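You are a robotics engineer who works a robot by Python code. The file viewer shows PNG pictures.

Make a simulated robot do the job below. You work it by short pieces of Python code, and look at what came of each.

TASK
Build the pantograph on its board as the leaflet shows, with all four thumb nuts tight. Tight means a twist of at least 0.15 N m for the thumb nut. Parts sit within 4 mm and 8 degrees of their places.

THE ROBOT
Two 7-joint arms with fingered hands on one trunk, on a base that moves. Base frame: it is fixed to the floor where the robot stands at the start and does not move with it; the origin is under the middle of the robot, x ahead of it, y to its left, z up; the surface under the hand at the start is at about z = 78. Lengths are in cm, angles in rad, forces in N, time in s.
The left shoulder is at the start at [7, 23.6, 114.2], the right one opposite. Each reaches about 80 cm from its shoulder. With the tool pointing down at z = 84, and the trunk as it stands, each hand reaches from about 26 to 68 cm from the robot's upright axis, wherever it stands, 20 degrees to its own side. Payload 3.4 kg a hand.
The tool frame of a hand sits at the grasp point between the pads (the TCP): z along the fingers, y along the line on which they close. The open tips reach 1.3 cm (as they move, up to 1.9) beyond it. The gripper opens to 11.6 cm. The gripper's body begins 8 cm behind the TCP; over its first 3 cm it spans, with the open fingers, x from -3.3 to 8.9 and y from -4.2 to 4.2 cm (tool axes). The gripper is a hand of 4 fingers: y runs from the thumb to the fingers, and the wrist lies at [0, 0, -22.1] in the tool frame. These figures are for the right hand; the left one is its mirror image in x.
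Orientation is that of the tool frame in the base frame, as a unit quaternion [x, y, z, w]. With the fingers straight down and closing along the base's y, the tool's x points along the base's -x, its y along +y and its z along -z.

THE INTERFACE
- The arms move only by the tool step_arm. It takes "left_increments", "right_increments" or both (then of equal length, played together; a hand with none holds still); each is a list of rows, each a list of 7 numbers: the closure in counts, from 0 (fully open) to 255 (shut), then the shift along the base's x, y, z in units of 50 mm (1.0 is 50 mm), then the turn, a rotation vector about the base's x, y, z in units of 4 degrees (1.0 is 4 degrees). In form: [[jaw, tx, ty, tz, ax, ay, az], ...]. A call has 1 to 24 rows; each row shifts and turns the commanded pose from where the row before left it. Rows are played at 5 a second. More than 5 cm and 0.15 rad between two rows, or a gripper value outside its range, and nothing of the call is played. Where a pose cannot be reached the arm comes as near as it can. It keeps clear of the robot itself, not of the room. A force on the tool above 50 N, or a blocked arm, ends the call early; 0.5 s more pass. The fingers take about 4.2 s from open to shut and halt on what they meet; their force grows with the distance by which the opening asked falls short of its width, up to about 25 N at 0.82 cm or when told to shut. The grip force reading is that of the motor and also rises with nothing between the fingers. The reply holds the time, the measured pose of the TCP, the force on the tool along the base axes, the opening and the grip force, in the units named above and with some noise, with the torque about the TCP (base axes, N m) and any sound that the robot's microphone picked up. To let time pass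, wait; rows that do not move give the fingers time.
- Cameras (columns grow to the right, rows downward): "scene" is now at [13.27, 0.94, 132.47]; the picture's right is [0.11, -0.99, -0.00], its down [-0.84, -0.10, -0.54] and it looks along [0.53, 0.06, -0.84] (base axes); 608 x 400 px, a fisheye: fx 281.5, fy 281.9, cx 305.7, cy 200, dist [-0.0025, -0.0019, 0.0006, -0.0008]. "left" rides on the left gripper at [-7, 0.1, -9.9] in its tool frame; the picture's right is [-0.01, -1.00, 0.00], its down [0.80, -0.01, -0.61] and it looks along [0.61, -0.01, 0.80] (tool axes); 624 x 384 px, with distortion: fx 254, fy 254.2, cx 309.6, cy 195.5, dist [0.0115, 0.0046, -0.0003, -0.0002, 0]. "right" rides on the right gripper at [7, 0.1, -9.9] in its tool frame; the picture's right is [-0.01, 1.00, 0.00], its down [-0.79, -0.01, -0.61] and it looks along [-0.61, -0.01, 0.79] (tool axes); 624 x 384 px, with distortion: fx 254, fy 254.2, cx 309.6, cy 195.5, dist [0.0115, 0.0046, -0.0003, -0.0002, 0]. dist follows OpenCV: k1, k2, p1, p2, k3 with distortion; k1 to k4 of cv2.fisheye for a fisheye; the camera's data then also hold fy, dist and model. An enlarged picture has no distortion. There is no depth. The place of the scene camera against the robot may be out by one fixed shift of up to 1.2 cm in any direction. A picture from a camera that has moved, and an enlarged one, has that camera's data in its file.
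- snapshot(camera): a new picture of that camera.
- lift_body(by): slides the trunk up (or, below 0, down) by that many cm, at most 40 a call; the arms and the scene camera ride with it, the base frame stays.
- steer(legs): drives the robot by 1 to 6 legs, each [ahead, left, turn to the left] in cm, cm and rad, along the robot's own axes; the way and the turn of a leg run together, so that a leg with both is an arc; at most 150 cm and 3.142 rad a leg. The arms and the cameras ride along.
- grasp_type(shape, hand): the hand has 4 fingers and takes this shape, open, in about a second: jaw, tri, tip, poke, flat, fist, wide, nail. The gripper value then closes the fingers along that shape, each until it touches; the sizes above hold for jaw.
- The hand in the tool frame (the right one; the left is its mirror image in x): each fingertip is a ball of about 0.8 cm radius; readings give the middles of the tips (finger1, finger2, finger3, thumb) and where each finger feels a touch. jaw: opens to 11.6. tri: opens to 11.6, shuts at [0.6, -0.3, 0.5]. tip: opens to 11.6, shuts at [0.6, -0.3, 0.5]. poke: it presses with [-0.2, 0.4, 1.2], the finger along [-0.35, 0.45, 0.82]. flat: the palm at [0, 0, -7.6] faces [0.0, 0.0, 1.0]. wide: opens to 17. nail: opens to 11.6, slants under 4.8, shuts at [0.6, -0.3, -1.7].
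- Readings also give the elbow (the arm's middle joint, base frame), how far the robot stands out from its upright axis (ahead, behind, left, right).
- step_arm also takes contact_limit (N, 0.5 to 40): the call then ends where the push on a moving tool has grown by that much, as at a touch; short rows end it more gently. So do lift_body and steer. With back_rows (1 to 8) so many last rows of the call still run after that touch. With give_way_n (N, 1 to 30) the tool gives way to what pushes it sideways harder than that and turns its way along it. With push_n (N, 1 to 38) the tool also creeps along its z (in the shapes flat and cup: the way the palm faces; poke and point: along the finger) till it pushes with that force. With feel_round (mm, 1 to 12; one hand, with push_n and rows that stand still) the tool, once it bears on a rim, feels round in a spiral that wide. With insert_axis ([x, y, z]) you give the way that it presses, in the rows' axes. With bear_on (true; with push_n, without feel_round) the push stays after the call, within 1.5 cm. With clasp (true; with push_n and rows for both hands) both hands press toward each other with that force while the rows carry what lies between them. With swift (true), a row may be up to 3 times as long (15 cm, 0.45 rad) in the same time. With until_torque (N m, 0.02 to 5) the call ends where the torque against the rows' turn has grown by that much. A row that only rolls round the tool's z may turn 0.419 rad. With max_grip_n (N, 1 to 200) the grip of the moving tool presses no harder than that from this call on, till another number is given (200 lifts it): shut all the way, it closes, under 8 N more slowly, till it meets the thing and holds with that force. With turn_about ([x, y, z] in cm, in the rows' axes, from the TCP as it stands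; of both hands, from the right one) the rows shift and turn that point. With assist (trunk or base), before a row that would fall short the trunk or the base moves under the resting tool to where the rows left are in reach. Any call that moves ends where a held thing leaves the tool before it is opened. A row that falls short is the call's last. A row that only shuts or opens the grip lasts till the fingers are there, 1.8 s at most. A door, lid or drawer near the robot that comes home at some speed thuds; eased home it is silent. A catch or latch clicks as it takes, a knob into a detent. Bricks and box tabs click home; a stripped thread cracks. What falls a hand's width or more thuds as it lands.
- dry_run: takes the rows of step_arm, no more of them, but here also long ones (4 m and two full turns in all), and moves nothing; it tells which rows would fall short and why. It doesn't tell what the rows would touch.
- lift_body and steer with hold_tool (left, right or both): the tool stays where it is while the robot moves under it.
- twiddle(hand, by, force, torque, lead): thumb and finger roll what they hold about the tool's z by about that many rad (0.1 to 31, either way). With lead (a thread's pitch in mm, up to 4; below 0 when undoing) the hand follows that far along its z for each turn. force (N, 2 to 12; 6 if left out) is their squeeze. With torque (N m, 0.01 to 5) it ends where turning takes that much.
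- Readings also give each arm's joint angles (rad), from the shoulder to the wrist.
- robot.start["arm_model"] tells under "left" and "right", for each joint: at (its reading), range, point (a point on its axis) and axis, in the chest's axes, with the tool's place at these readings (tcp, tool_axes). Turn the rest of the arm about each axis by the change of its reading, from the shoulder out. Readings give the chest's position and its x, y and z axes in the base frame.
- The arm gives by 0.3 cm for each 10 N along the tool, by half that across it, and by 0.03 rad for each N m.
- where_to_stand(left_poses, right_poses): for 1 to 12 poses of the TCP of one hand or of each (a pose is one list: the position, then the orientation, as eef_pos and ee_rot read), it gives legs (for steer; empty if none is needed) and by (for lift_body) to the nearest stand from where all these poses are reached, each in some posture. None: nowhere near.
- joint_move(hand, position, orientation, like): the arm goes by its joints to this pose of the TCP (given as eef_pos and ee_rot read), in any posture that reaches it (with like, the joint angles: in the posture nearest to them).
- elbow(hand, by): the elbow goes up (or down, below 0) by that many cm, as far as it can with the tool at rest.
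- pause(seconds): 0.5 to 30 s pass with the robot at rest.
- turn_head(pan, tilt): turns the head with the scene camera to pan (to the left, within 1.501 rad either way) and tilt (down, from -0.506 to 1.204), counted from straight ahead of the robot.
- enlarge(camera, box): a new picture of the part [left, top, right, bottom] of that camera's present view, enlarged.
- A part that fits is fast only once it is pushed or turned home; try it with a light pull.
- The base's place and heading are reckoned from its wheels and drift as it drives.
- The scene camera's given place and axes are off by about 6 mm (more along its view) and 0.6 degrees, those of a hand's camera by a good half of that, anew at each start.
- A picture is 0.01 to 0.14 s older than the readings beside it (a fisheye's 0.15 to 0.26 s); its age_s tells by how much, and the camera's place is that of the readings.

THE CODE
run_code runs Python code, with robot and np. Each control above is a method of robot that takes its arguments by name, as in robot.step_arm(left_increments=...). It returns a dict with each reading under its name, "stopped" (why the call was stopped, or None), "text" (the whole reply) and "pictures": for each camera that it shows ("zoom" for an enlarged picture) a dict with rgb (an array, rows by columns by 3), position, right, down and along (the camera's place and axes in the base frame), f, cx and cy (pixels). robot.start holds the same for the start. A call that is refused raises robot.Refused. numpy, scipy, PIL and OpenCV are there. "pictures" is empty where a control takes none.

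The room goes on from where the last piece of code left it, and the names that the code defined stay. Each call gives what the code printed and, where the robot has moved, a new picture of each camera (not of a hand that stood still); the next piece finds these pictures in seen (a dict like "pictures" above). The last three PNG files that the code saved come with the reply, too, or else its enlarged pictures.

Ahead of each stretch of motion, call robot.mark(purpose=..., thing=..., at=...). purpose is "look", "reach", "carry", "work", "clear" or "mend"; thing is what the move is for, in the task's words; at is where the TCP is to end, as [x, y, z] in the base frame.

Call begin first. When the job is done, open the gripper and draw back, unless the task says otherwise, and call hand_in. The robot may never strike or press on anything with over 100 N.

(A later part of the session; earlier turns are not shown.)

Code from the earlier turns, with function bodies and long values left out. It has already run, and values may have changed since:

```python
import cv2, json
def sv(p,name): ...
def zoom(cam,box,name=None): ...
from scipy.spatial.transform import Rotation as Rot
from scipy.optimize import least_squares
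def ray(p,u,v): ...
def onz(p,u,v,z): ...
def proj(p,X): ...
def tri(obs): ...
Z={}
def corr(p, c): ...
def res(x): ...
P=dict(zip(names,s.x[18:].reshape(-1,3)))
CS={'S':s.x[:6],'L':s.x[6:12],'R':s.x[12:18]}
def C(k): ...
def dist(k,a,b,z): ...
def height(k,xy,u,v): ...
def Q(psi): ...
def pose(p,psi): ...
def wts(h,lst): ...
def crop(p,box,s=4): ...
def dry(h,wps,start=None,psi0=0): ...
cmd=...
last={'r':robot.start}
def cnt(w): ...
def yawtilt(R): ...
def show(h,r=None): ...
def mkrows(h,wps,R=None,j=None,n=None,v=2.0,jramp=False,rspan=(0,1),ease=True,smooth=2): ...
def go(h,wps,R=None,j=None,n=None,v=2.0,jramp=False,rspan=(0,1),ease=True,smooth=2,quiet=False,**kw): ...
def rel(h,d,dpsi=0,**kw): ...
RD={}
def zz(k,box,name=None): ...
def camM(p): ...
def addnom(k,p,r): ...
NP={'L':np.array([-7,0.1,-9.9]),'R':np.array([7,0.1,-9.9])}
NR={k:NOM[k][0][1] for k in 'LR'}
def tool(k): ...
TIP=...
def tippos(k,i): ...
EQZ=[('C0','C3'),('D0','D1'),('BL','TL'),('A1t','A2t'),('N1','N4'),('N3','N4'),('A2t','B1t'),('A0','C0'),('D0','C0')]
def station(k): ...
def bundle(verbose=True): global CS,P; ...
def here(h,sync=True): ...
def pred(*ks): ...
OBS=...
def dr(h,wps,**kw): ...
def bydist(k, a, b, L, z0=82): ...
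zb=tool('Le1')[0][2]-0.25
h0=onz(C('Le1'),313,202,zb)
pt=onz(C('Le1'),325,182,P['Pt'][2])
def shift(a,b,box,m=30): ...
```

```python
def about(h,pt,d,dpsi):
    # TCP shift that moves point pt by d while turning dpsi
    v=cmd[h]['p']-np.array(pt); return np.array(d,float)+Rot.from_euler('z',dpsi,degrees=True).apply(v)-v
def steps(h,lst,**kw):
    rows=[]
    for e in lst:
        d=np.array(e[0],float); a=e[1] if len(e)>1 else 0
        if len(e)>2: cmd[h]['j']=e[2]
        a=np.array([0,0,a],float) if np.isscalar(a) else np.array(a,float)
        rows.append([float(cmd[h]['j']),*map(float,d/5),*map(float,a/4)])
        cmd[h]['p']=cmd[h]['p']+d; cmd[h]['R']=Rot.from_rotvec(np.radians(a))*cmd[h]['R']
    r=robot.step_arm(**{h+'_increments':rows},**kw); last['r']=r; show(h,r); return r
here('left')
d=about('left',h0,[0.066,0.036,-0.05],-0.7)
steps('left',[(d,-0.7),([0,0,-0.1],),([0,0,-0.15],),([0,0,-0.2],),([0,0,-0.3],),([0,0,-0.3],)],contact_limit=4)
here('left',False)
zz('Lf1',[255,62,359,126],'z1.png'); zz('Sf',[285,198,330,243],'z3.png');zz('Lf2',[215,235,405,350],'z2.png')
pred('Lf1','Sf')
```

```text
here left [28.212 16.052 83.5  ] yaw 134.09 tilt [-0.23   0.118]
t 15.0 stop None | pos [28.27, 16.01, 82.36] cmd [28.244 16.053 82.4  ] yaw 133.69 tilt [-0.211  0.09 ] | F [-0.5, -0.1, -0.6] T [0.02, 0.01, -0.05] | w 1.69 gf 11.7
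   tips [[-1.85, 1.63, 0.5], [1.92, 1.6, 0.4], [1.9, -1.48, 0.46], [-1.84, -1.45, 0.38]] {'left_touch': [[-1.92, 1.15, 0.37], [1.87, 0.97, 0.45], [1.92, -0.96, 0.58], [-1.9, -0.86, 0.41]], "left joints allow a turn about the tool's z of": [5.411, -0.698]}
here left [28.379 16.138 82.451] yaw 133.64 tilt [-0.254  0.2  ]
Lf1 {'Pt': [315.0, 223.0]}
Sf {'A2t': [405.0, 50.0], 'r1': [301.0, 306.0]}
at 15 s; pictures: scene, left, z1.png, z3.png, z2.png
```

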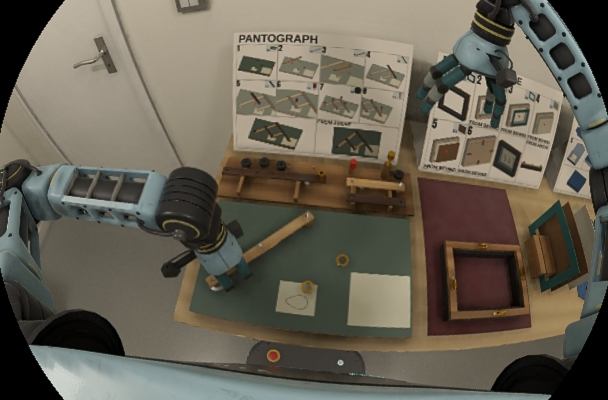

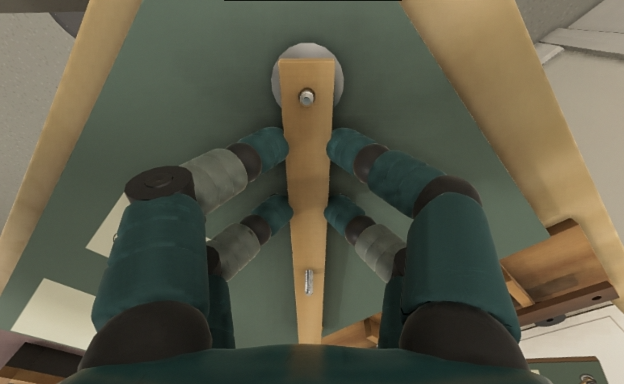

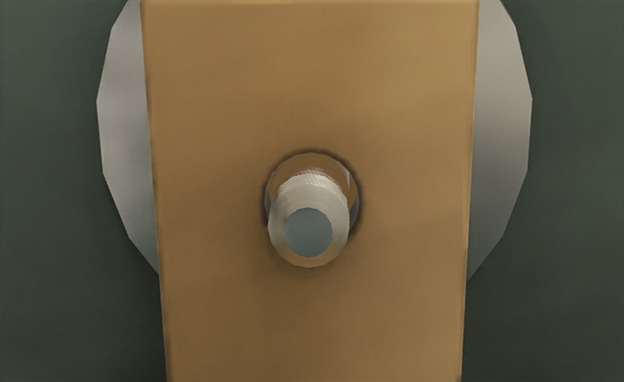

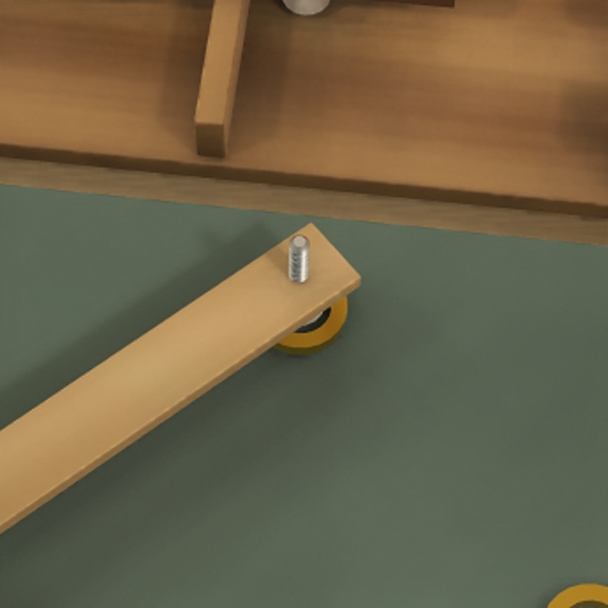

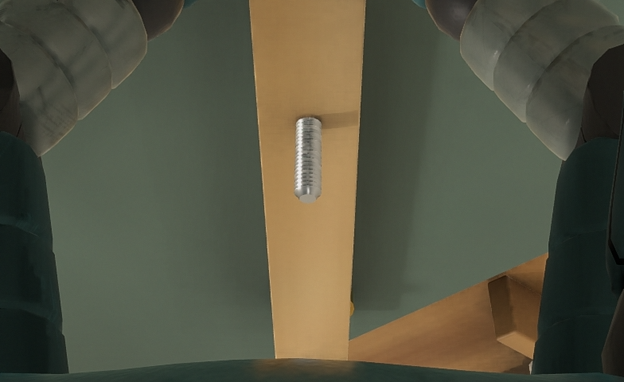

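```python
for z in(83.4,83.6,83.8):
    a2=onz(C('Sf'),300,242,z); print(a2,np.linalg.norm((a2-P['Pt'])[:2]),P['r1']-a2)
steps('left',[([0,0,-0.2],),([0,0,-0.2],),([0,0,-0.2],),([0,0,-0.1],),([0,0,-0.1],),([0,0,0],),([0,0,0],)],contact_limit=4)
here('left',False)
zz('Lg1',[255,62,359,126],'z1.png'); zz('Sg',[285,198,330,243],'z3.png');zz('Lg2',[215,235,405,350],'z2.png')
pred('Lg1','Sg')
```

```text
[41.101  3.337 83.4  ] 22.106326166263987 [-0.184 -0.058 -2.918]
[40.986  3.326 83.6  ] 22.03388951309574 [-0.07  -0.047 -3.118]
[40.872  3.315 83.8  ] 21.961815220088166 [ 0.045 -0.035 -3.318]
t 16.5 stop None | pos [28.31, 15.98, 81.7] cmd [28.244 16.053 81.6  ] yaw 133.69 tilt [-0.105  0.045] | F [0.2, 0.1, 0.0] T [-0.02, -0.04, 0.0] | w 1.69 gf 12.3
   tips [[-1.85, 1.63, 0.5], [1.93, 1.49, 0.42], [1.9, -1.48, 0.46], [-1.84, -1.45, 0.38]] {'left_mean force': [0.06, -0.27, -0.04], 'left_touch': [[-1.89, 1.06, 0.38], [1.93, 0.98, 0.34], [1.89, -0.99, 0.55], [-1.77, -0.93, 0.37]], 'right_mean force': [-0.21, -0.13, -0.09], "left joints allow a turn about the tool's z of": [5.411, -0.698]}
here left [28.351 16.137 81.792] yaw 133.55 tilt [-0.086  0.006]
Lg1 {'Pt': [316.0, 263.0]}
Sg {'A2t': [405.0, 50.0], 'r1': [301.0, 306.0]}
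at 17 s; pictures: scene, left, z1.png, z3.png, z2.png
```

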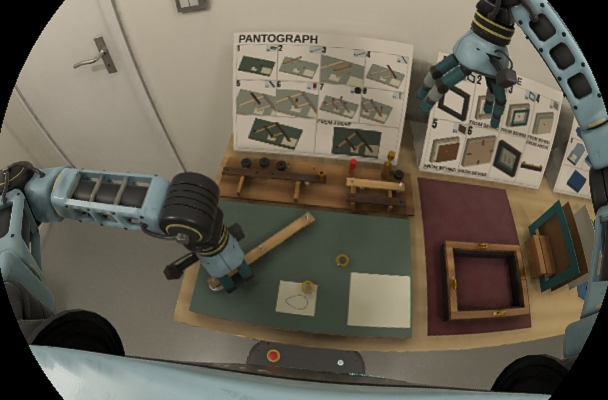

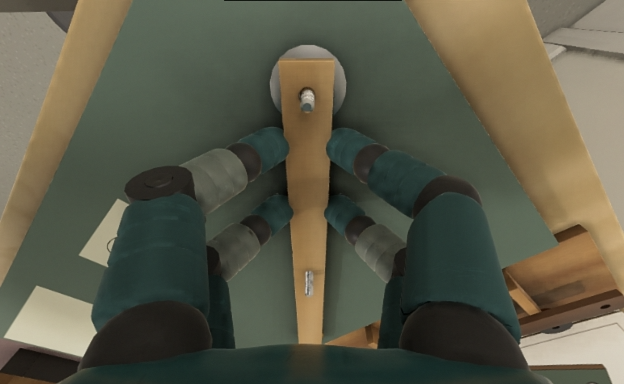

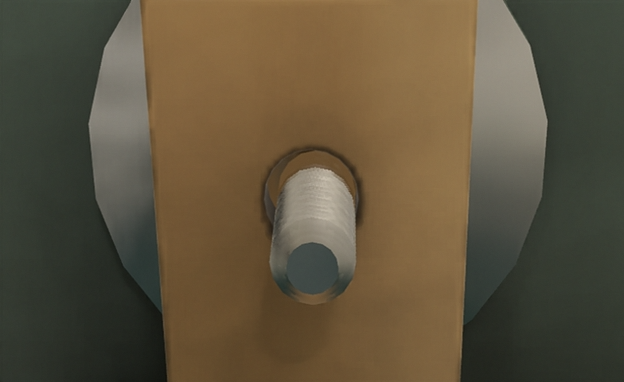

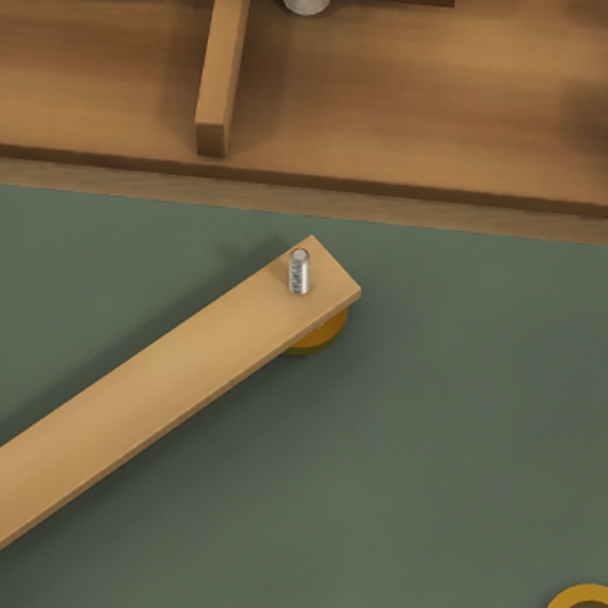

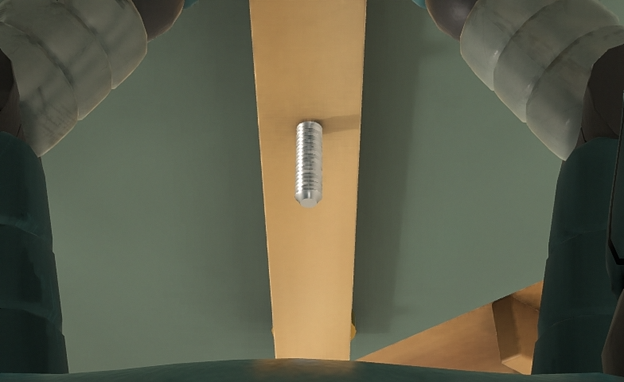

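```python
print(height('Sg',P['r1'],300,256))
steps('left',[([0,0,-0.1],),([0,0,-0.1],),([0,0,0],),([0,0,0],)],contact_limit=3)
here('left',False)
zz('Lg1',[255,62,359,126],'z1.png'); zz('Sg',[285,198,330,243],'z3.png')
```

```text
[40.912  3.323 83.027]
t 17.5 stop stopped in row 3 (left hand): the force on the tool changed by as much as was asked; the commanded pose now lies on the row's line, as far along as the tool got | pos [28.33, 15.97, 81.67] cmd [28.244 16.053 81.4  ] yaw 133.69 tilt [-0.105  0.045] | F [0.5, 0.6, 2.4] T [-0.04, 0.01, 0.01] | w 1.7 gf 12.3
   tips [[-1.85, 1.63, 0.5], [1.93, 1.49, 0.42], [1.9, -1.48, 0.46], [-1.84, -1.45, 0.38]] {'left_touch': [[-1.83, 1.12, 0.3], [1.79, 1.04, 0.41], [1.98, -1.01, 0.51], [-1.96, -0.94, 0.4]], "left joints allow a turn about the tool's z of": [5.411, -0.698], 'stopped in row 3 (left hand)': "the force on the tool changed by as much as was asked; the commanded pose now lies on the row's line, as far along as the tool got"}
here left [28.37  16.138 81.771] yaw 133.55 tilt [-0.086  0.013]
at 18 s; pictures: scene, z1.png, z3.png
```

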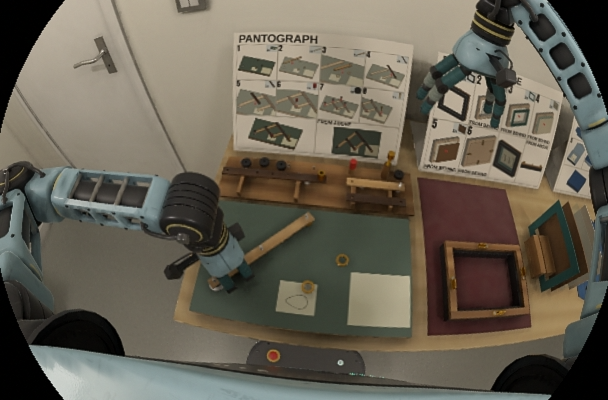

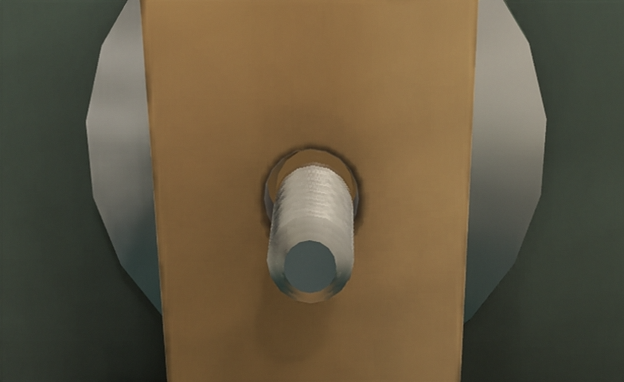

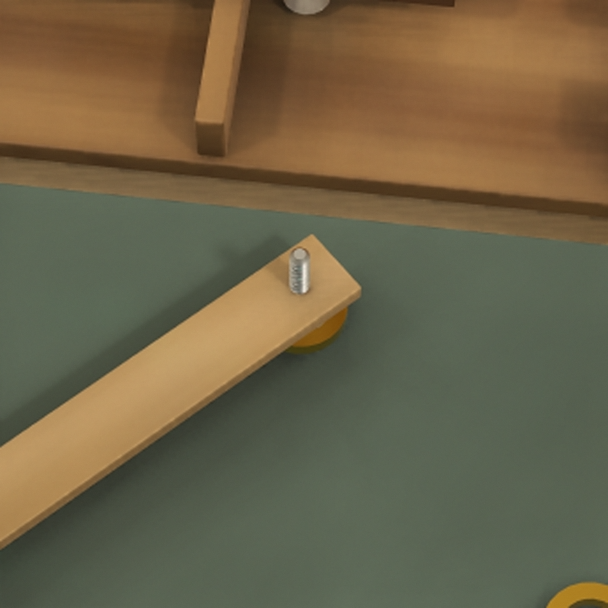

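```python
here('left')
robot.mark(purpose='clear',thing='long light bar',at=[28.4,16.1,84.2])
steps('left',[([0,0,0],0,cnt(2.9)),([0,0,0],)])
robot.mark(purpose='reach',thing='long dark bar',at=[51.7,19.25,85.5])
go('left',[[28.37,16.14,84.6],[36,17,87],[51.7,19.25,87.5],[51.7,19.25,85.5]],R=89.45,rspan=(0.15,0.9),n=16)
robot.mark(purpose='reach',thing='short light bar',at=[51.4,-10.9,81.4])
here('right')
go('right',[[51.38,-10.9,94],[51.38,-10.9,85.5]],R=89.44,j=cnt(2.8),n=18,rspan=(0,0.7)) if False else None
zz('Sh',[200,200,330,300],'z1.png')
```

```text
here left [28.37  16.138 81.771] yaw 133.55 tilt [-0.086  0.013]
t 18.7 stop None | pos [28.33, 15.96, 81.67] cmd [28.37  16.138 81.771] yaw 133.69 tilt [-0.105  0.045] | F [0.0, 0.1, -0.4] T [0.0, -0.02, 0.03] | w 2.95 gf 0.1
   tips [[-1.88, 2.31, 0.37], [1.89, 2.1, 0.41], [1.92, -2.29, 0.49], [-1.88, -2.15, 0.35]] {'left_mean force': [0.3, 0.24, 0.7], 'right_mean force': [-0.11, -0.02, -0.1], "left joints allow a turn about the tool's z of": [5.411, -0.698]}
t 22.5 stop None | pos [51.64, 18.97, 85.49] cmd [51.7  19.25 85.5 ] yaw 89.43 tilt [-0.08   0.243] | F [-0.9, -0.7, -0.5] T [0.03, 0.01, 0.01] | w 2.94 gf 0.0
   tips [[-1.88, 2.31, 0.37], [1.89, 2.1, 0.41], [1.92, -2.29, 0.49], [-1.88, -2.15, 0.35]] {"left joints allow a turn about the tool's z of": [3.84, -2.094]}
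here right [ 50.171 -20.991 106.293] yaw -0.00 tilt [-0.053  0.113]
at 22 s; pictures: scene, left, z1.png
```

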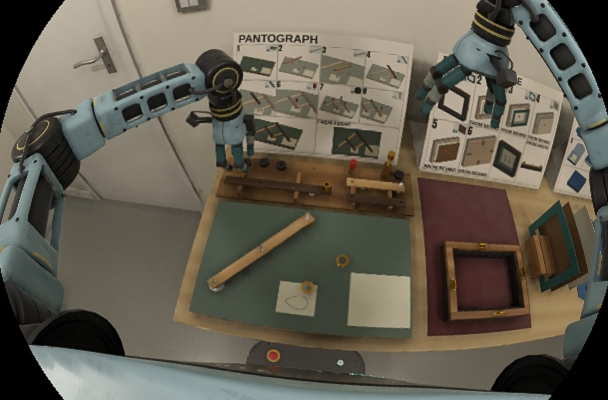

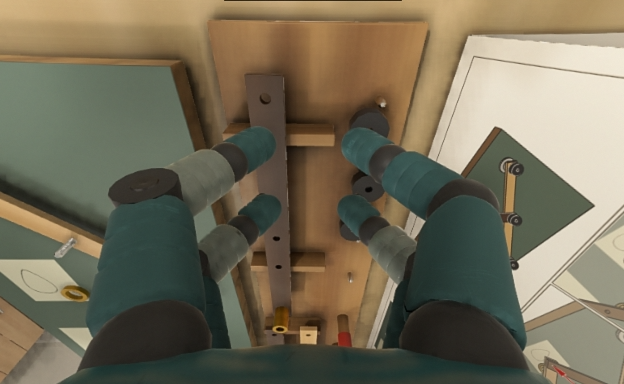

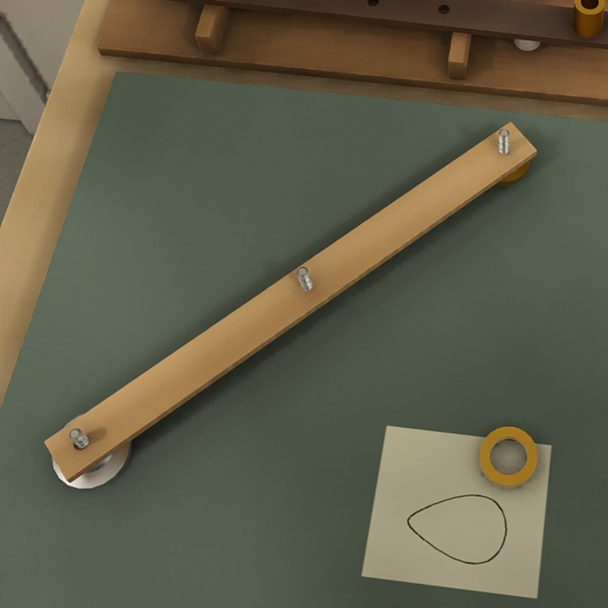

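```python
robot.mark(purpose='reach',thing='short light bar',at=[51.4,-9.6,81.4])
zz('Si',[340,146,416,220]); print('moved?',shift('S6','Si',(50,270,130,340)),shift('S6','Si',(440,295,510,380)),shift('S6','Si',(360,60,440,140)))
go('right',[[51.4,-9.6,97],[51.4,-9.6,89.5]],R=89.44,j=cnt(2.8),n=18,rspan=(0,0.8))
here('right',False)
zz('Ra1',[205,15,425,150],'z1.png'); zz('Ra2',[220,110,400,230],'z2.png'); zz('Ra3',[400,20,624,200],'z3.png')
pred('Ra1','Ra2','Ra3')
```

```text
moved? (-1, 1, 0.99) (-1, 1, 0.99) (-1, 2, 0.99)
t 27.2 stop None | pos [51.48, -9.54, 89.55] cmd [51.4 -9.6 89.5] yaw 89.51 tilt [0.001 0.162] | F [0.5, 0.7, 0.9] T [0.01, -0.01, 0.04] | w 2.67 gf 0.1
   tips [[1.85, 2.15, 0.54], [-1.89, 2.2, 0.49], [-1.88, -2.25, 0.49], [1.91, -2.27, 0.56]] {"right joints allow a turn about the tool's z of": [1.92, -4.014]}
here right [51.38  -9.555 89.459] yaw 89.55 tilt [-0.029  0.152]
Ra1 {'pen': [16.0, 175.0]}
Ra2 {'B0': [301.0, 167.0], 'D0': [458.0, 165.0], 'red': [123.0, 209.0]}
Ra3 {'D0': [47.0, 301.0], 'r2': [391.0, 309.0]}
at 27 s; pictures: scene, right, z1.png, z2.png, z3.png
```

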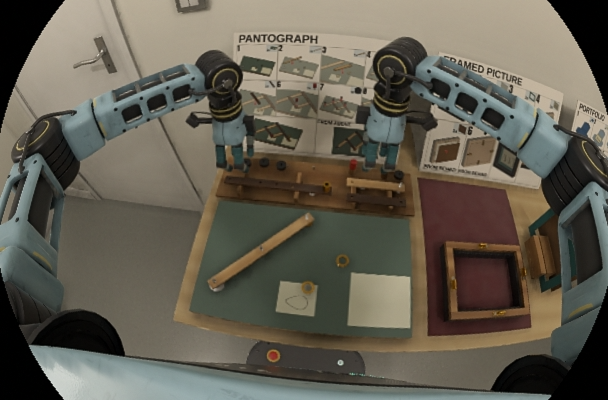

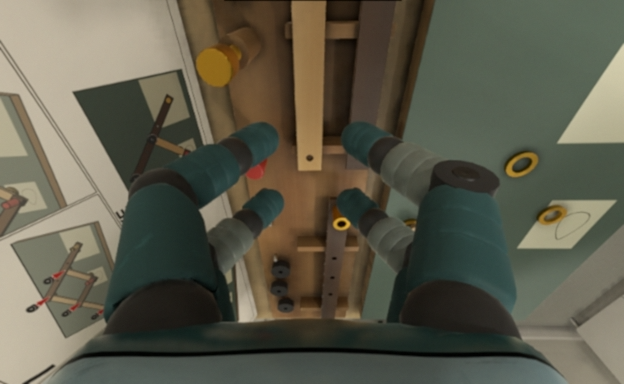

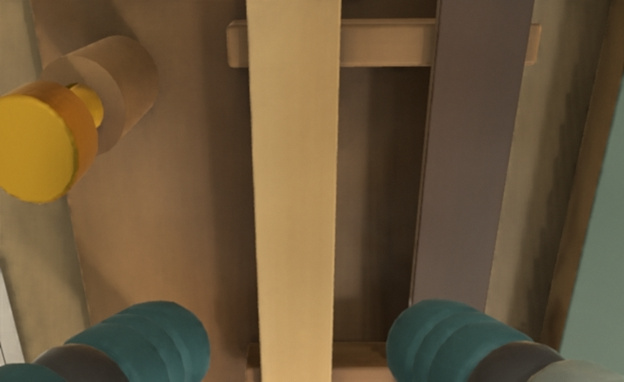

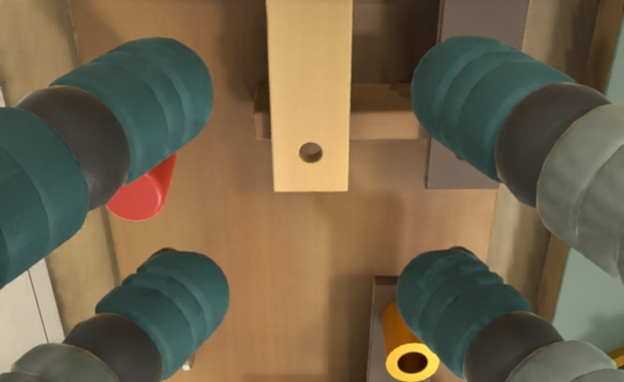

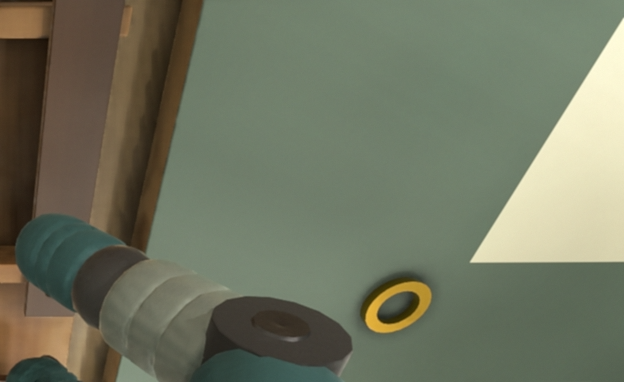

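```python
zz('Ra4',[255,245,359,320],'z1.png'); zz('Ra5',[505,180,624,260],'z2.png')
pred('Ra4','Ra5')
```

```text
Ra4 {'A1t': [486.0, 272.0], 'C1': [319.0, 294.0], 'C2': [318.0, 214.0], 'C3': [316.0, 123.0], 'N1': [192.0, 335.0], 'N2': [158.0, 249.0], 'N3': [166.0, 153.0], 'p1': [176.0, 350.0]}
Ra5 {'r3': [250.0, 173.0]}
at 27 s; pictures: z1.png, z2.png
```

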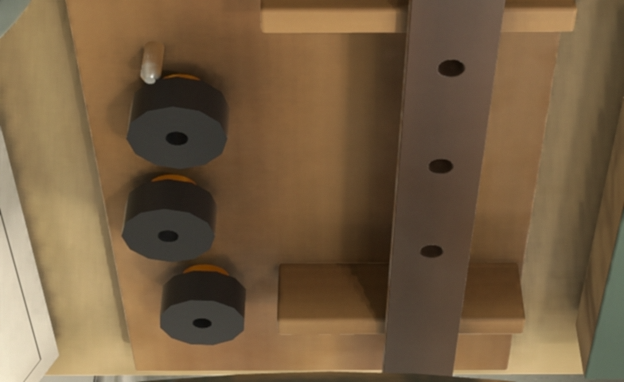

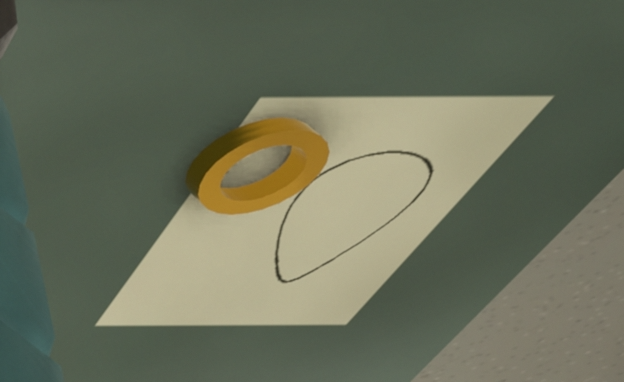

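```python
OBS+=[('Ra2','B0',311,153),('Ra1','pen',31,148),('Ra3','r2',398,307),('S2','r2',446,327),('S2','r3',222,509),('Ra5','r3',264,172),('Ra3','Q1',471,262),('S2','Q1',504,411),('S3','Q1',101,100),
('Ra4','N3',177,138),('Ra4','N2',168,236),('Ra4','N1',202,323),('Ra5','q1',260,97),('S2','q1',285,492),('Sh','q1',551,445),('Ra5','q2',95,325),('S2','q2',42,463),('Sh','q2',388,426),('L4','q2',597,128),
('Ra5','q3',347,324),('Sh','q3',362,576),('L4','q3',549,270),('Ra5','q4',554,96),('Sh','q4',538,598)]
TIP+=[('Ra2',3,213,88),('Ra2',3,160,38),('Ra2',0,412,86),('Ra2',0,464,35),('Ra2',2,229,293),('Ra2',2,187,251),('Ra2',1,397,292),('Ra2',1,440,250)]
EQZ+=[('r1','r2'),('r1','r3'),('q1','TL'),('Q1','q3')]
bundle()
```

```text
cost 47.471946335525864 rad 0.8078789317307481
[[ 0.546  0.379  1.034  0.003  0.003  0.006]
 [ 0.099  0.002  0.173  0.001 -0.006 -0.002]
 [-0.144  0.297 -0.177  0.     0.004 -0.002]]
{'L': array([-0.013,  0.007, -0.066, -0.   , -0.001,  0.001]), 'La': array([-0.04 , -0.026, -0.02 , -0.   ,  0.   , -0.002]), 'Lb': array([0.004, 0.025, 0.121, 0.   , 0.   , 0.   ]), 'R': array([-0.001, -0.001, -0.   ,  0.   ,  0.001,  0.   ]), 'Ra': array([ 0.   ,  0.056,  0.009, -0.   , -0.   , -0.001])}
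A0 [47.732 23.177 80.962]; A1t [47.628 12.13  82.58 ]; A2t [47.52   1.089 82.572]; B0 [51.466 -5.964 80.975]; B1t [ 51.367 -17.     82.547]; BL [18.955 23.404 79.885]; C0 [51.737 23.135 80.978]; C1 [51.684 15.786 81.   ]; C2 [51.643 12.112 80.984]; C3 [51.611  8.428 80.994]; Cc [52.734 24.328 80.989]; Cs [51.537  1.06  82.984]; D0 [47.348 -5.965 80.99 ]; D1 [ 47.233 -17.002  81.001]; N1 [55.398 19.522 80.101]; N2 [55.978 15.054 80.102]; N3 [55.384 10.794 80.095]; N4 [ 55.882 -17.616  80.095]; Pt [25.383 18.896 82.555]; Q1 [30.746 -6.447 79.96 ]; TL [43.986 23.191 79.909]; p1 [56.041 21.085 79.699]; pen [ 55.621 -14.021  87.083]; q1 [27.717 -0.274 79.93 ]; q2 [27.782  6.738 79.964]; q3 [21.746  6.778 79.979]; q4 [21.703 -0.246 79.97 ]; r1 [40.88   3.097 80.325]; r2 [32.986 -4.639 80.32 ]; r3 [26.951  1.461 80.324]; red [55.791 -5.991 82.935]; 
worst [(('La3', 'A1t'), np.float64(1.7)), (('La1', 'p1'), np.float64(-1.4)), (('L1', 'C2'), np.float64(1.3)), (('S5', 'C3'), np.float64(1.3)), (('Lb2', 'A1t'), np.float64(-1.1))] tips [ 0.9 -1.6  0.6 -0.   0.8  1.1 -0.9  1.   0.6  0.2  0.1 -1.9 -1.1 -0.1 -0.7  0.4  0.1  0.5]
at 27 s; pictures: none, as the robot has not moved
```

```python
here('right')
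go('right',[[51.43,-9.85,88.3],[51.43,-9.85,82.6]],R=89.49,j=cnt(2.45),n=10,contact_limit=4)
here('right',False)
zz('Rb1',[220,110,400,230],'z1.png'); zz('Rb2',[400,120,624,280],'z2.png'); zz('Sj',[340,140,416,216],'z3.png')
pred('Rb1','Rb2')
```

```text
here right [51.38  -9.555 89.459] yaw 89.55 tilt [-0.029  0.152]
t 30.5 stop None | pos [51.35, -9.76, 82.71] cmd [51.43 -9.85 82.6 ] yaw 89.51 tilt [0.001 0.162] | F [-0.2, 0.0, 1.0] T [0.0, -0.01, 0.0] | w 2.36 gf 0.0
   tips [[1.88, 1.98, 0.56], [-1.9, 2.02, 0.53], [-1.9, -1.97, 0.51], [1.9, -2.01, 0.49]] {"right joints allow a turn about the tool's z of": [1.92, -4.014]}
here right [51.404 -9.943 82.756] yaw 89.50 tilt [0.019 0.05 ]
Rb1 {'B0': [314.0, 339.0], 'D0': [521.0, 337.0]}
Rb2 {'D0': [26.0, 229.0], 'r2': [521.0, 242.0], 'r3': [585.0, 370.0], 'q1': [587.0, 329.0]}
at 30 s; pictures: scene, right, z1.png, z2.png, z3.png
```

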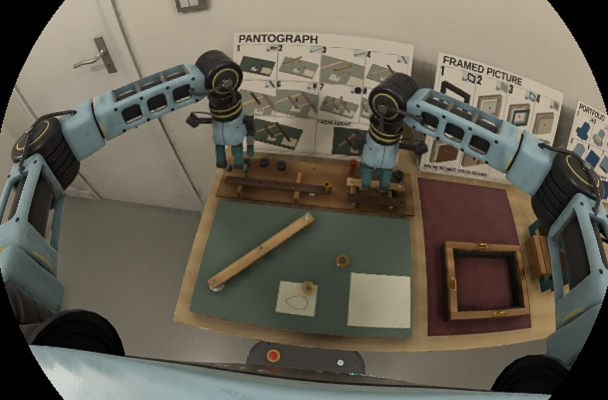

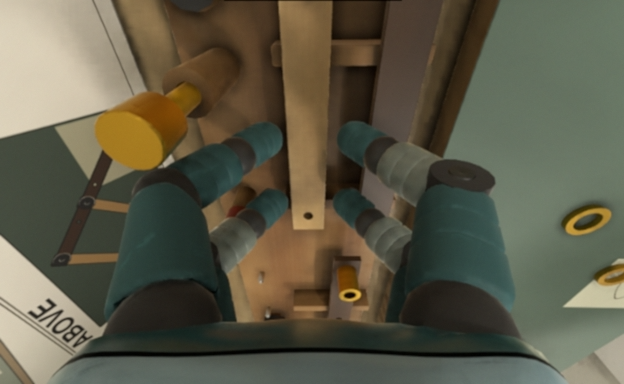

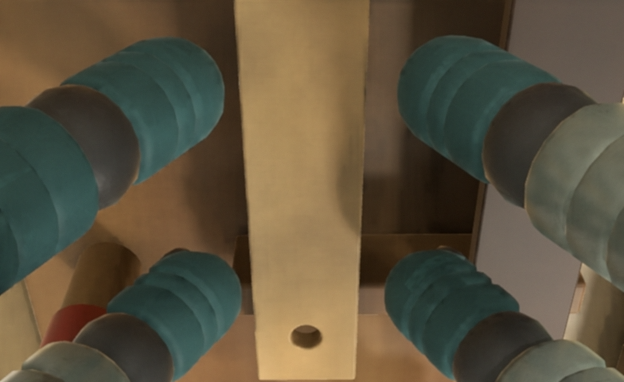

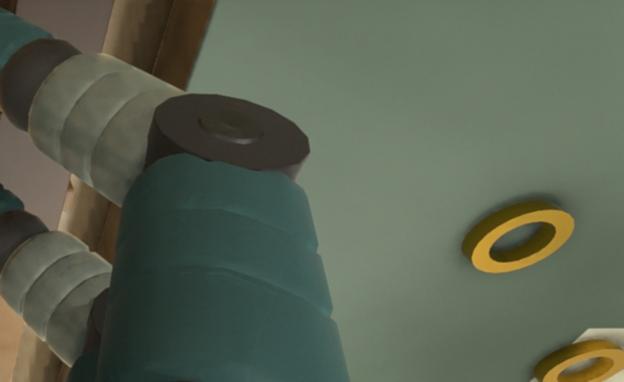

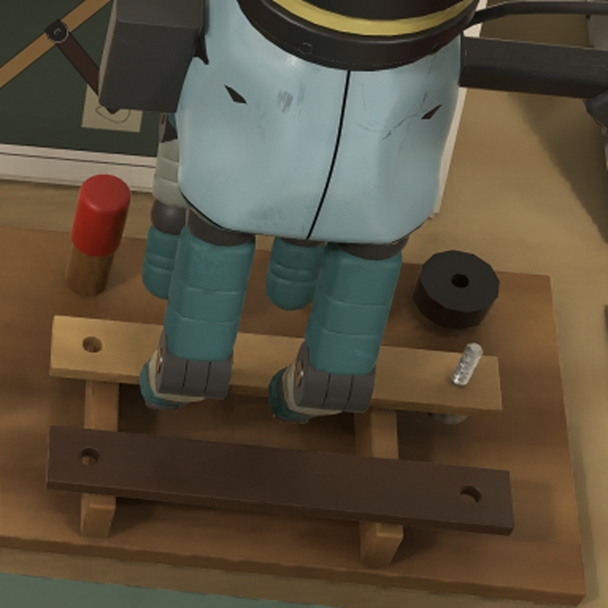

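```python
print(bydist('Rb1',(239.5,100),(367,100),2.0),bydist('Rb1',(256,336),(357,336),2.0))
b0=onz(C('Rb1'),306,336,80.98); b1=onz(C('Rb1'),301.5,5,80.98); print(b0,b1,onz(C('R_now'),130,140,87.08))
here('right')
xm=np.interp(-9.85,[b1[1],b0[1]],[b1[0],b0[0]]); print(xm)
go('right',[[xm,-9.85,82.2],[xm,-9.85,81.22]],n=5,contact_limit=4)
here('right',False)
zz('Rc1',[220,110,400,230],'z1.png')
```

```text
81.23278530210803 80.99290220126781
[51.623 -6.051 80.98 ] [ 51.571 -12.651  80.98 ] [ 55.881 -14.118  87.08 ]
here right [51.404 -9.943 82.756] yaw 89.50 tilt [0.019 0.05 ]
51.59330656185605
t 31.9 stop None | pos [51.62, -9.76, 81.18] cmd [51.593 -9.85  81.22 ] yaw 89.51 tilt [0.001 0.162] | F [-1.0, 0.1, -0.1] T [0.01, -0.01, -0.02] | w 2.36 gf 0.0
   tips [[1.88, 1.98, 0.56], [-1.9, 2.02, 0.53], [-1.9, -1.97, 0.51], [1.9, -2.01, 0.49]] {"right joints allow a turn about the tool's z of": [2.094, -3.84]}
here right [51.662 -9.896 81.09 ] yaw 89.46 tilt [-0.078  0.088]
at 32 s; pictures: scene, right, z1.png
```

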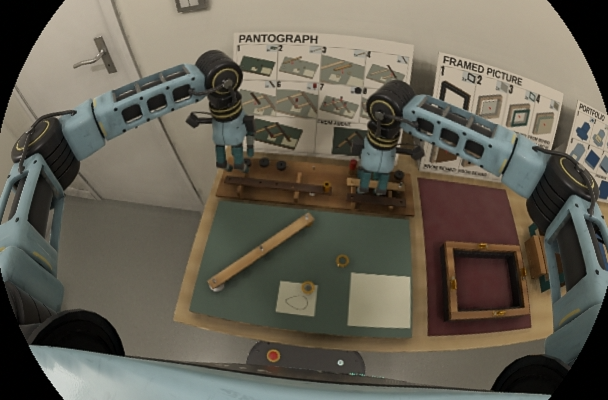

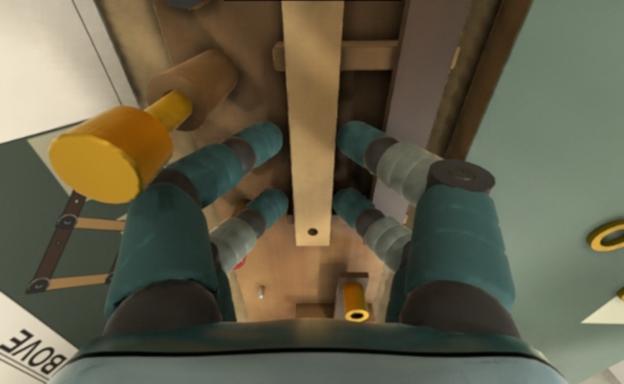

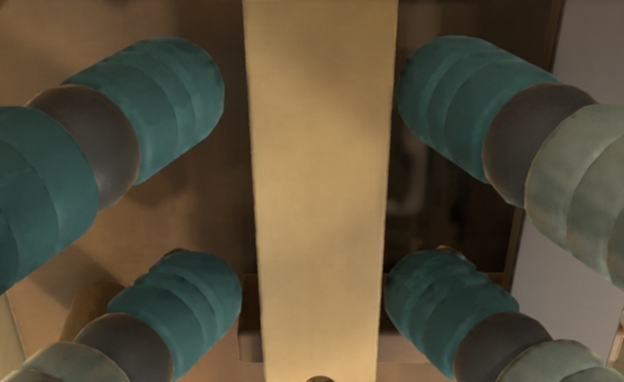

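```python
def edge(k,u,v,w=7,hh=4):
    im=Z[k]['rgb'].astype(float)[v-hh:v+hh+1,int(u)-w:int(u)+w+1].mean(0); g=np.linalg.norm(np.diff(im,axis=0),axis=1)
    i=g.argmax(); a=max(0,i-1);b=min(len(g),i+2); return int(u)-w+0.5+(np.arange(a,b)*g[a:b]).sum()/g[a:b].sum()
def totool(k,X):
    p,R=tool(k); return R.inv().apply(np.array(X)-p)
def barrow(k,u0,u1,v):
    a,b=edge(k,u0,v),edge(k,u1,v); z=bydist(k,(a,v),(b,v),2.0); X=onz(C(k),(a+b)/2,v,z); print(k,v,round(a,1),round(b,1),X,'tool',totool(k,X)); return X
for u0,u1,v in[(243,398,12),(253,387,190),(256,385,225),(264,378,370)]: barrow('Rc1',u0,u1,v)
for u0,u1,v in[(235,370,12),(246,363,190),(256,357,345)]: barrow('Rb1',u0,u1,v)
for u0,u1,v in[(188,412,215),(193,408,320)]: barrow('Ld1',u0,u1,v)
```

```text
Rc1 12 242.5 397.2 [ 51.567 -13.077  80.941] tool [3.182 0.065 0.145]
Rc1 190 252.6 386.6 [ 51.593 -10.397  80.955] tool [0.501 0.065 0.134]
Rc1 225 254.8 384.5 [51.598 -9.756 80.94 ] tool [-0.139  0.066  0.15 ]
Rc1 370 263.5 375.6 [51.625 -6.594 80.881] tool [-3.301  0.068  0.215]
Rb1 12 233.8 368.7 [ 51.576 -12.584  81.085] tool [ 2.641 -0.194  1.669]
Rb1 190 245.4 362.3 [51.598 -9.51  81.102] tool [-0.433 -0.189  1.654]
Rb1 345 255.6 356.2 [51.627 -5.886 81.063] tool [-4.057 -0.188  1.697]
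Ld1 215 186.6 412.3 [25.217 18.979 83.601] tool [-4.037  0.13   0.174]
Ld1 320 193.6 406.5 [25.888 18.298 83.599] tool [-3.081  0.122  0.175]
at 32 s; pictures: none, as the robot has not moved
```

```python
here('right')
steps('right',[([-0.03,0,0.03],0,255),([0,0,0],),([0,0,0],)],max_grip_n=12)
wp=[[51.6,-9.9,85.3],[42,-6.5,85.3],[29.5,-0.2,85],[27.94,0.46,82.7]]
print(dr('right',wp,R=134.7,rspan=(0.3,0.95),n=20))
zz('Rd1',[220,130,400,250],'z1.png')
```

```text
here right [51.662 -9.896 81.09 ] yaw 89.46 tilt [-0.078  0.088]
t 33.1 stop None | pos [51.61, -9.79, 81.16] cmd [51.632 -9.896 81.12 ] yaw 89.51 tilt [0.001 0.162] | F [0.2, 0.2, -0.5] T [-0.03, -0.02, 0.01] | w 1.69 gf 12.1
   tips [[1.87, 1.55, 0.5], [-1.83, 1.63, 0.42], [-1.91, -1.5, 0.37], [1.98, -1.56, 0.35]] {'left_mean force': [0.28, 0.17, -0.25], 'right_mean force': [-0.03, -0.16, -0.11], 'right_touch': [[1.97, 1.06, 0.44], [-1.87, 1.02, 0.4], [-1.93, -0.97, 0.43], [1.9, -1.0, 0.35]], "right joints allow a turn about the tool's z of": [2.094, -3.84]}
every row is in reach
right fingertips at the last pose, as now bent (base frame): [[28.1, -1.8, 82.4], [25.4, 0.9, 82.4], [27.6, 3.1, 82.4], [30.3, 0.4, 82.4]]
at 33 s; pictures: scene, right, z1.png
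```

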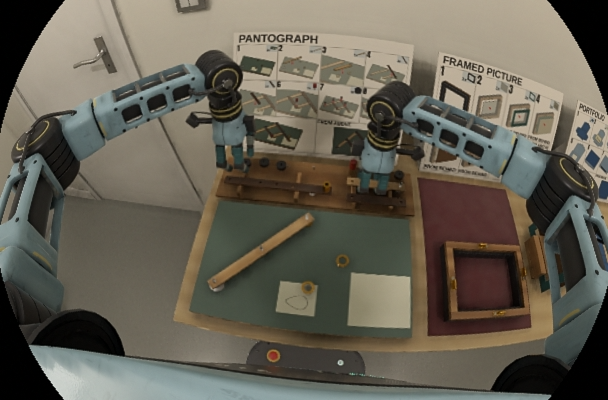

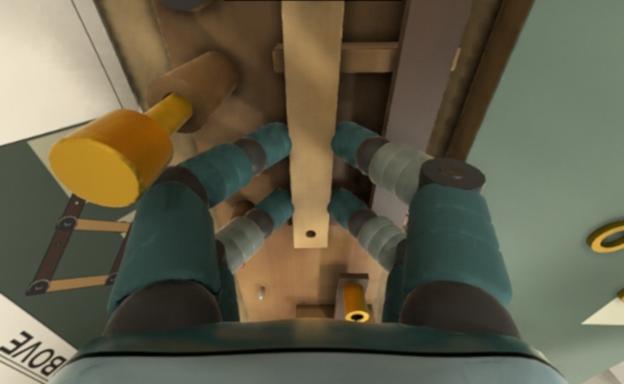

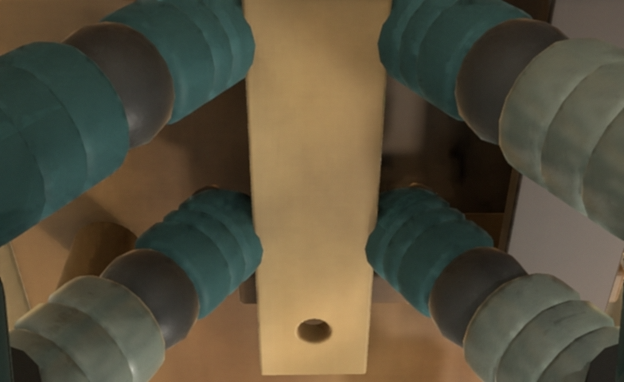

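```python
robot.mark(purpose='carry',thing='short light bar',at=[27.9,0.5,81.6])
go('right',[[51.6,-9.9,85.3],[42,-6,85.3],[31.2,0.3,83.6]],R=134.7,rspan=(0.3,1),n=18)
here('right',False)
zz('Re1',[270,0,470,125],'z1.png'); zz('Re2',[220,130,400,250],'z2.png'); zz('Sk',[270,235,370,325],'z3.png')
pred('Re1','Re2','R_now')
```

```text
t 37.4 stop None | pos [31.16, 0.63, 83.75] cmd [31.2  0.3 83.6] yaw 134.61 tilt [ 0.167 -0.194] | F [0.4, 1.0, 0.4] T [0.03, 0.01, 0.05] | w 1.69 gf 12.0
   tips [[1.87, 1.55, 0.5], [-1.83, 1.63, 0.42], [-1.91, -1.5, 0.37], [1.98, -1.56, 0.35]] {'right_touch': [[1.88, 1.01, 0.42], [-1.9, 1.05, 0.4], [-1.87, -1.0, 0.44], [1.89, -0.98, 0.39]], "right joints allow a turn about the tool's z of": [2.094, -4.014]}
here right [31.03   0.526 83.644] yaw 134.63 tilt [ 0.156 -0.266]
Re1 {'r2': [276.0, 150.0], 'Q1': [453.0, 166.0]}
Re2 {'r3': [421.0, 211.0], 'q1': [459.0, 129.0], 'q2': [229.0, 309.0], 'q4': [624.0, 285.0]}
R_now {'BL': [248.0, 337.0], 'Pt': [215.0, 329.0], 'r1': [119.0, 49.0], 'r2': [358.0, 50.0], 'r3': [344.0, 196.0], 'Q1': [416.0, 55.0], 'q1': [356.0, 171.0], 'q2': [284.0, 227.0], 'q3': [337.0, 263.0], 'q4': [408.0, 220.0]}
at 37 s; pictures: scene, right, z1.png, z2.png, z3.png
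```

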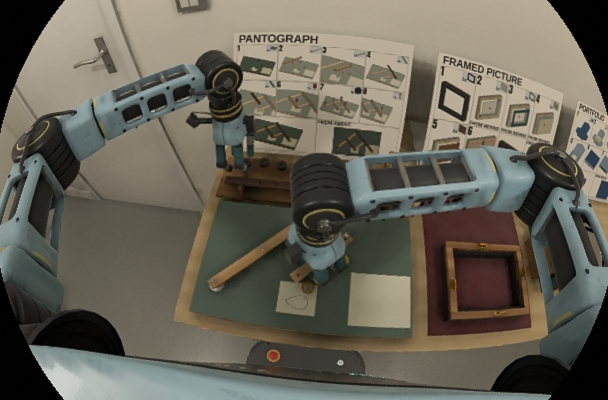

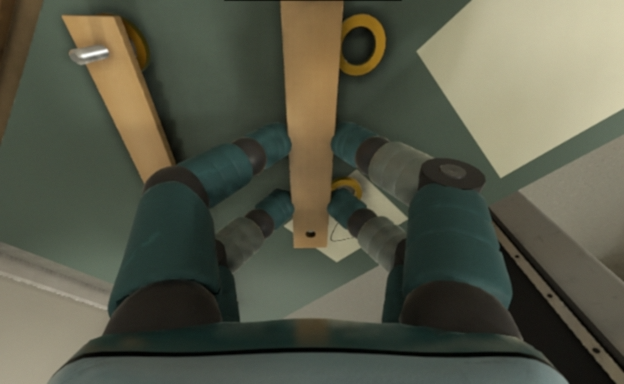

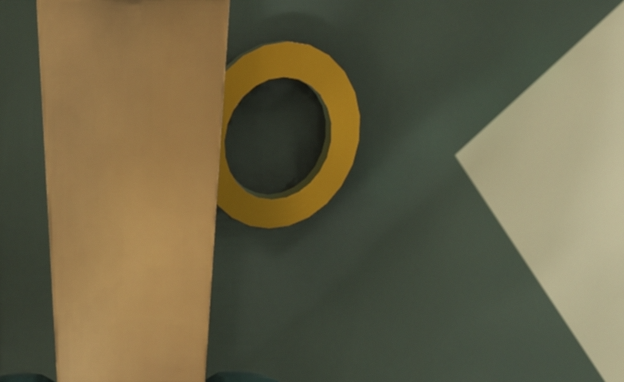

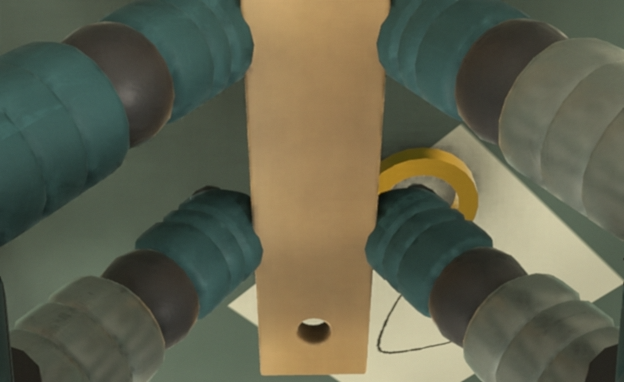

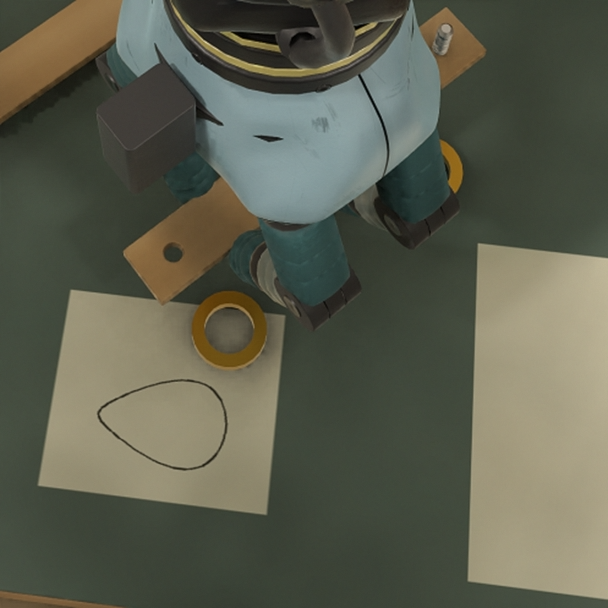

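```python
EST={}
def C(k): return corr(Z[k],CS[k[0]]+EST.get(k[:2],0))
def pnp(obs,sp=0.3,sr=0.002):
    st=obs[0][0][:2]
    def res(e):
        r=[]
        for k,n,u,v in obs: r+=list(proj(corr(Z[k],CS[k[0]]+e),P[n] if isinstance(n,str) else n)-[u,v])
        return np.r_[r,e[:3]/sp,e[3:]/sr]
    s=least_squares(res,np.zeros(6)); EST[st]=s.x
    print('pnp',st,'world shift',camM(Z[obs[0][0]])@s.x[:3],'rot deg',np.degrees(camM(Z[obs[0][0]])@s.x[3:]),'res',s.fun[:-6].round(1))
def toolw(k):
    p=corr(Z[k],EST.get(k[:2],np.zeros(6))); R=Rot.from_matrix(camM(p))*NR[k[0]].inv(); return np.array(p['position'])-R.apply(NP[k[0]]),R
def totool(k,X):
    p,R=toolw(k); return R.inv().apply(np.array(X)-p)
def ang(d): return np.degrees(np.arctan2(d[1],d[0]))
pnp([('Re1','r2',278,138.5),('Re1','Q1',456,155),('Re2','q1',461,125),('Re2','q2',229,306)])
pnp([('Sk','r3',229,329),('Sk','Q1',479,244),('Sk','q1',285,316),('Sk','q2',71,290),('Sk','q3',38,485),('Sk','q4',267,514)])
X=[barrow('Re1',38,229,20),barrow('Re1',53,210,290),barrow('Re2',246,385,95),barrow('Re2',259,370,290)]
b0=onz(C('Re2'),314,330,X[-1][2]); print(b0,totool('Re2',b0),ang(X[0]-b0),ang(P['r2']-P['r3']))
print(tri([(C('Re2'),314,330),(C('Sk'),173,252)]))
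b1=onz(C('Sk'),446,30,X[0][2]+1.6); print(b1,ang(b1-b0),np.linalg.norm((b1-b0)[:2]))
```

```text
pnp Re world shift [-0.106  0.102 -0.042] rot deg [-0.009 -0.012 -0.063] res [-0.1  0.3  0.7  0.3 -0.3 -1.  -0.4  0.3]
pnp Sk world shift [ 0.008 -0.029 -0.079] rot deg [-0.002 -0.01   0.059] res [ 0.2  0.9 -0.7 -0.3 -0.1 -0.8 -0.  -0.8  0.4  0.6  0.1  0.2]
Re1 20 36.7 228.3 [35.598 -4.154 83.657] tool [ 6.684  0.034 -0.021]
Re1 290 51.5 210.5 [33.692 -2.189 83.616] tool [3.947 0.013 0.005]
Re2 95 244.8 384.3 [31.718 -0.154 83.608] tool [ 1.112 -0.009 -0.003]
Re2 290 256.2 371.1 [28.982  2.66  83.465] tool [-2.814 -0.035  0.119]
[28.29   3.359 83.465] [-3.797 -0.032  0.114] -45.79027783954138 -45.310960102461884
(array([28.289,  3.362, 83.463]), [np.float64(0.001408012964398754), np.float64(0.001408012964396255)])
[35.848 -4.572 85.257] -46.379049542166186 10.955983042867938
at 37 s; pictures: none, as the robot has not moved
```

```python
cmd['right']['p'],cmd['right']['R']=toolw('Re1')
u=(P['r2']-P['r3']);u[2]=0;u/=np.linalg.norm(u); B0T=P['r2']-11.04*u
d=about('right',b0,[*(B0T-b0)[:2],82.0-83.46],0.55)
p0=cmd['right']['p']
go('right',[p0+d*[1,1,0.6],p0+d],R=Rot.from_euler('z',0.55,degrees=True)*cmd['right']['R'],n=6)
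here('right',False)
zz('Rf1',[250,0,450,125],'z1.png'); zz('Rf2',[220,160,440,310],'z2.png'); zz('Sl',[270,235,370,325],'z3.png')
pred('Rf1','Rf2','R_now','Sl')
```

```text
t 39.1 stop None | pos [28.06, 0.48, 82.3] cmd [27.89   0.508 82.139] yaw 135.08 tilt [ 0.212 -0.088] | F [-0.5, 1.0, 0.3] T [0.0, 0.02, 0.0] | w 1.67 gf 12.1
   tips [[1.87, 1.55, 0.5], [-1.89, 1.51, 0.36], [-1.91, -1.5, 0.37], [1.98, -1.56, 0.35]] {'right_touch': [[1.95, 1.05, 0.29], [-1.9, 1.02, 0.41], [-1.97, -1.02, 0.39], [1.91, -1.04, 0.39]], "right joints allow a turn about the tool's z of": [2.269, -4.014]}
here right [28.106  0.4   82.067] yaw 135.09 tilt [ 0.135 -0.248]
Rf1 {'Q1': [427.0, 14.0]}
Rf2 {'r3': [266.0, 66.0], 'q2': [99.0, 159.0], 'q3': [263.0, 264.0], 'q4': [460.0, 138.0]}
R_now {'BL': [221.0, 344.0], 'Pt': [175.0, 337.0], 'r3': [312.0, 186.0], 'Q1': [387.0, 5.0], 'q1': [325.0, 155.0], 'q2': [247.0, 222.0], 'q3': [311.0, 263.0], 'q4': [388.0, 214.0]}
Sl {'r2': [427.0, 169.0], 'r3': [230.0, 330.0], 'Q1': [478.0, 243.0], 'q1': [285.0, 315.0], 'q2': [71.0, 289.0], 'q3': [39.0, 485.0], 'q4': [268.0, 514.0]}
at 39 s; pictures: scene, right, z1.png, z2.png, z3.png
```

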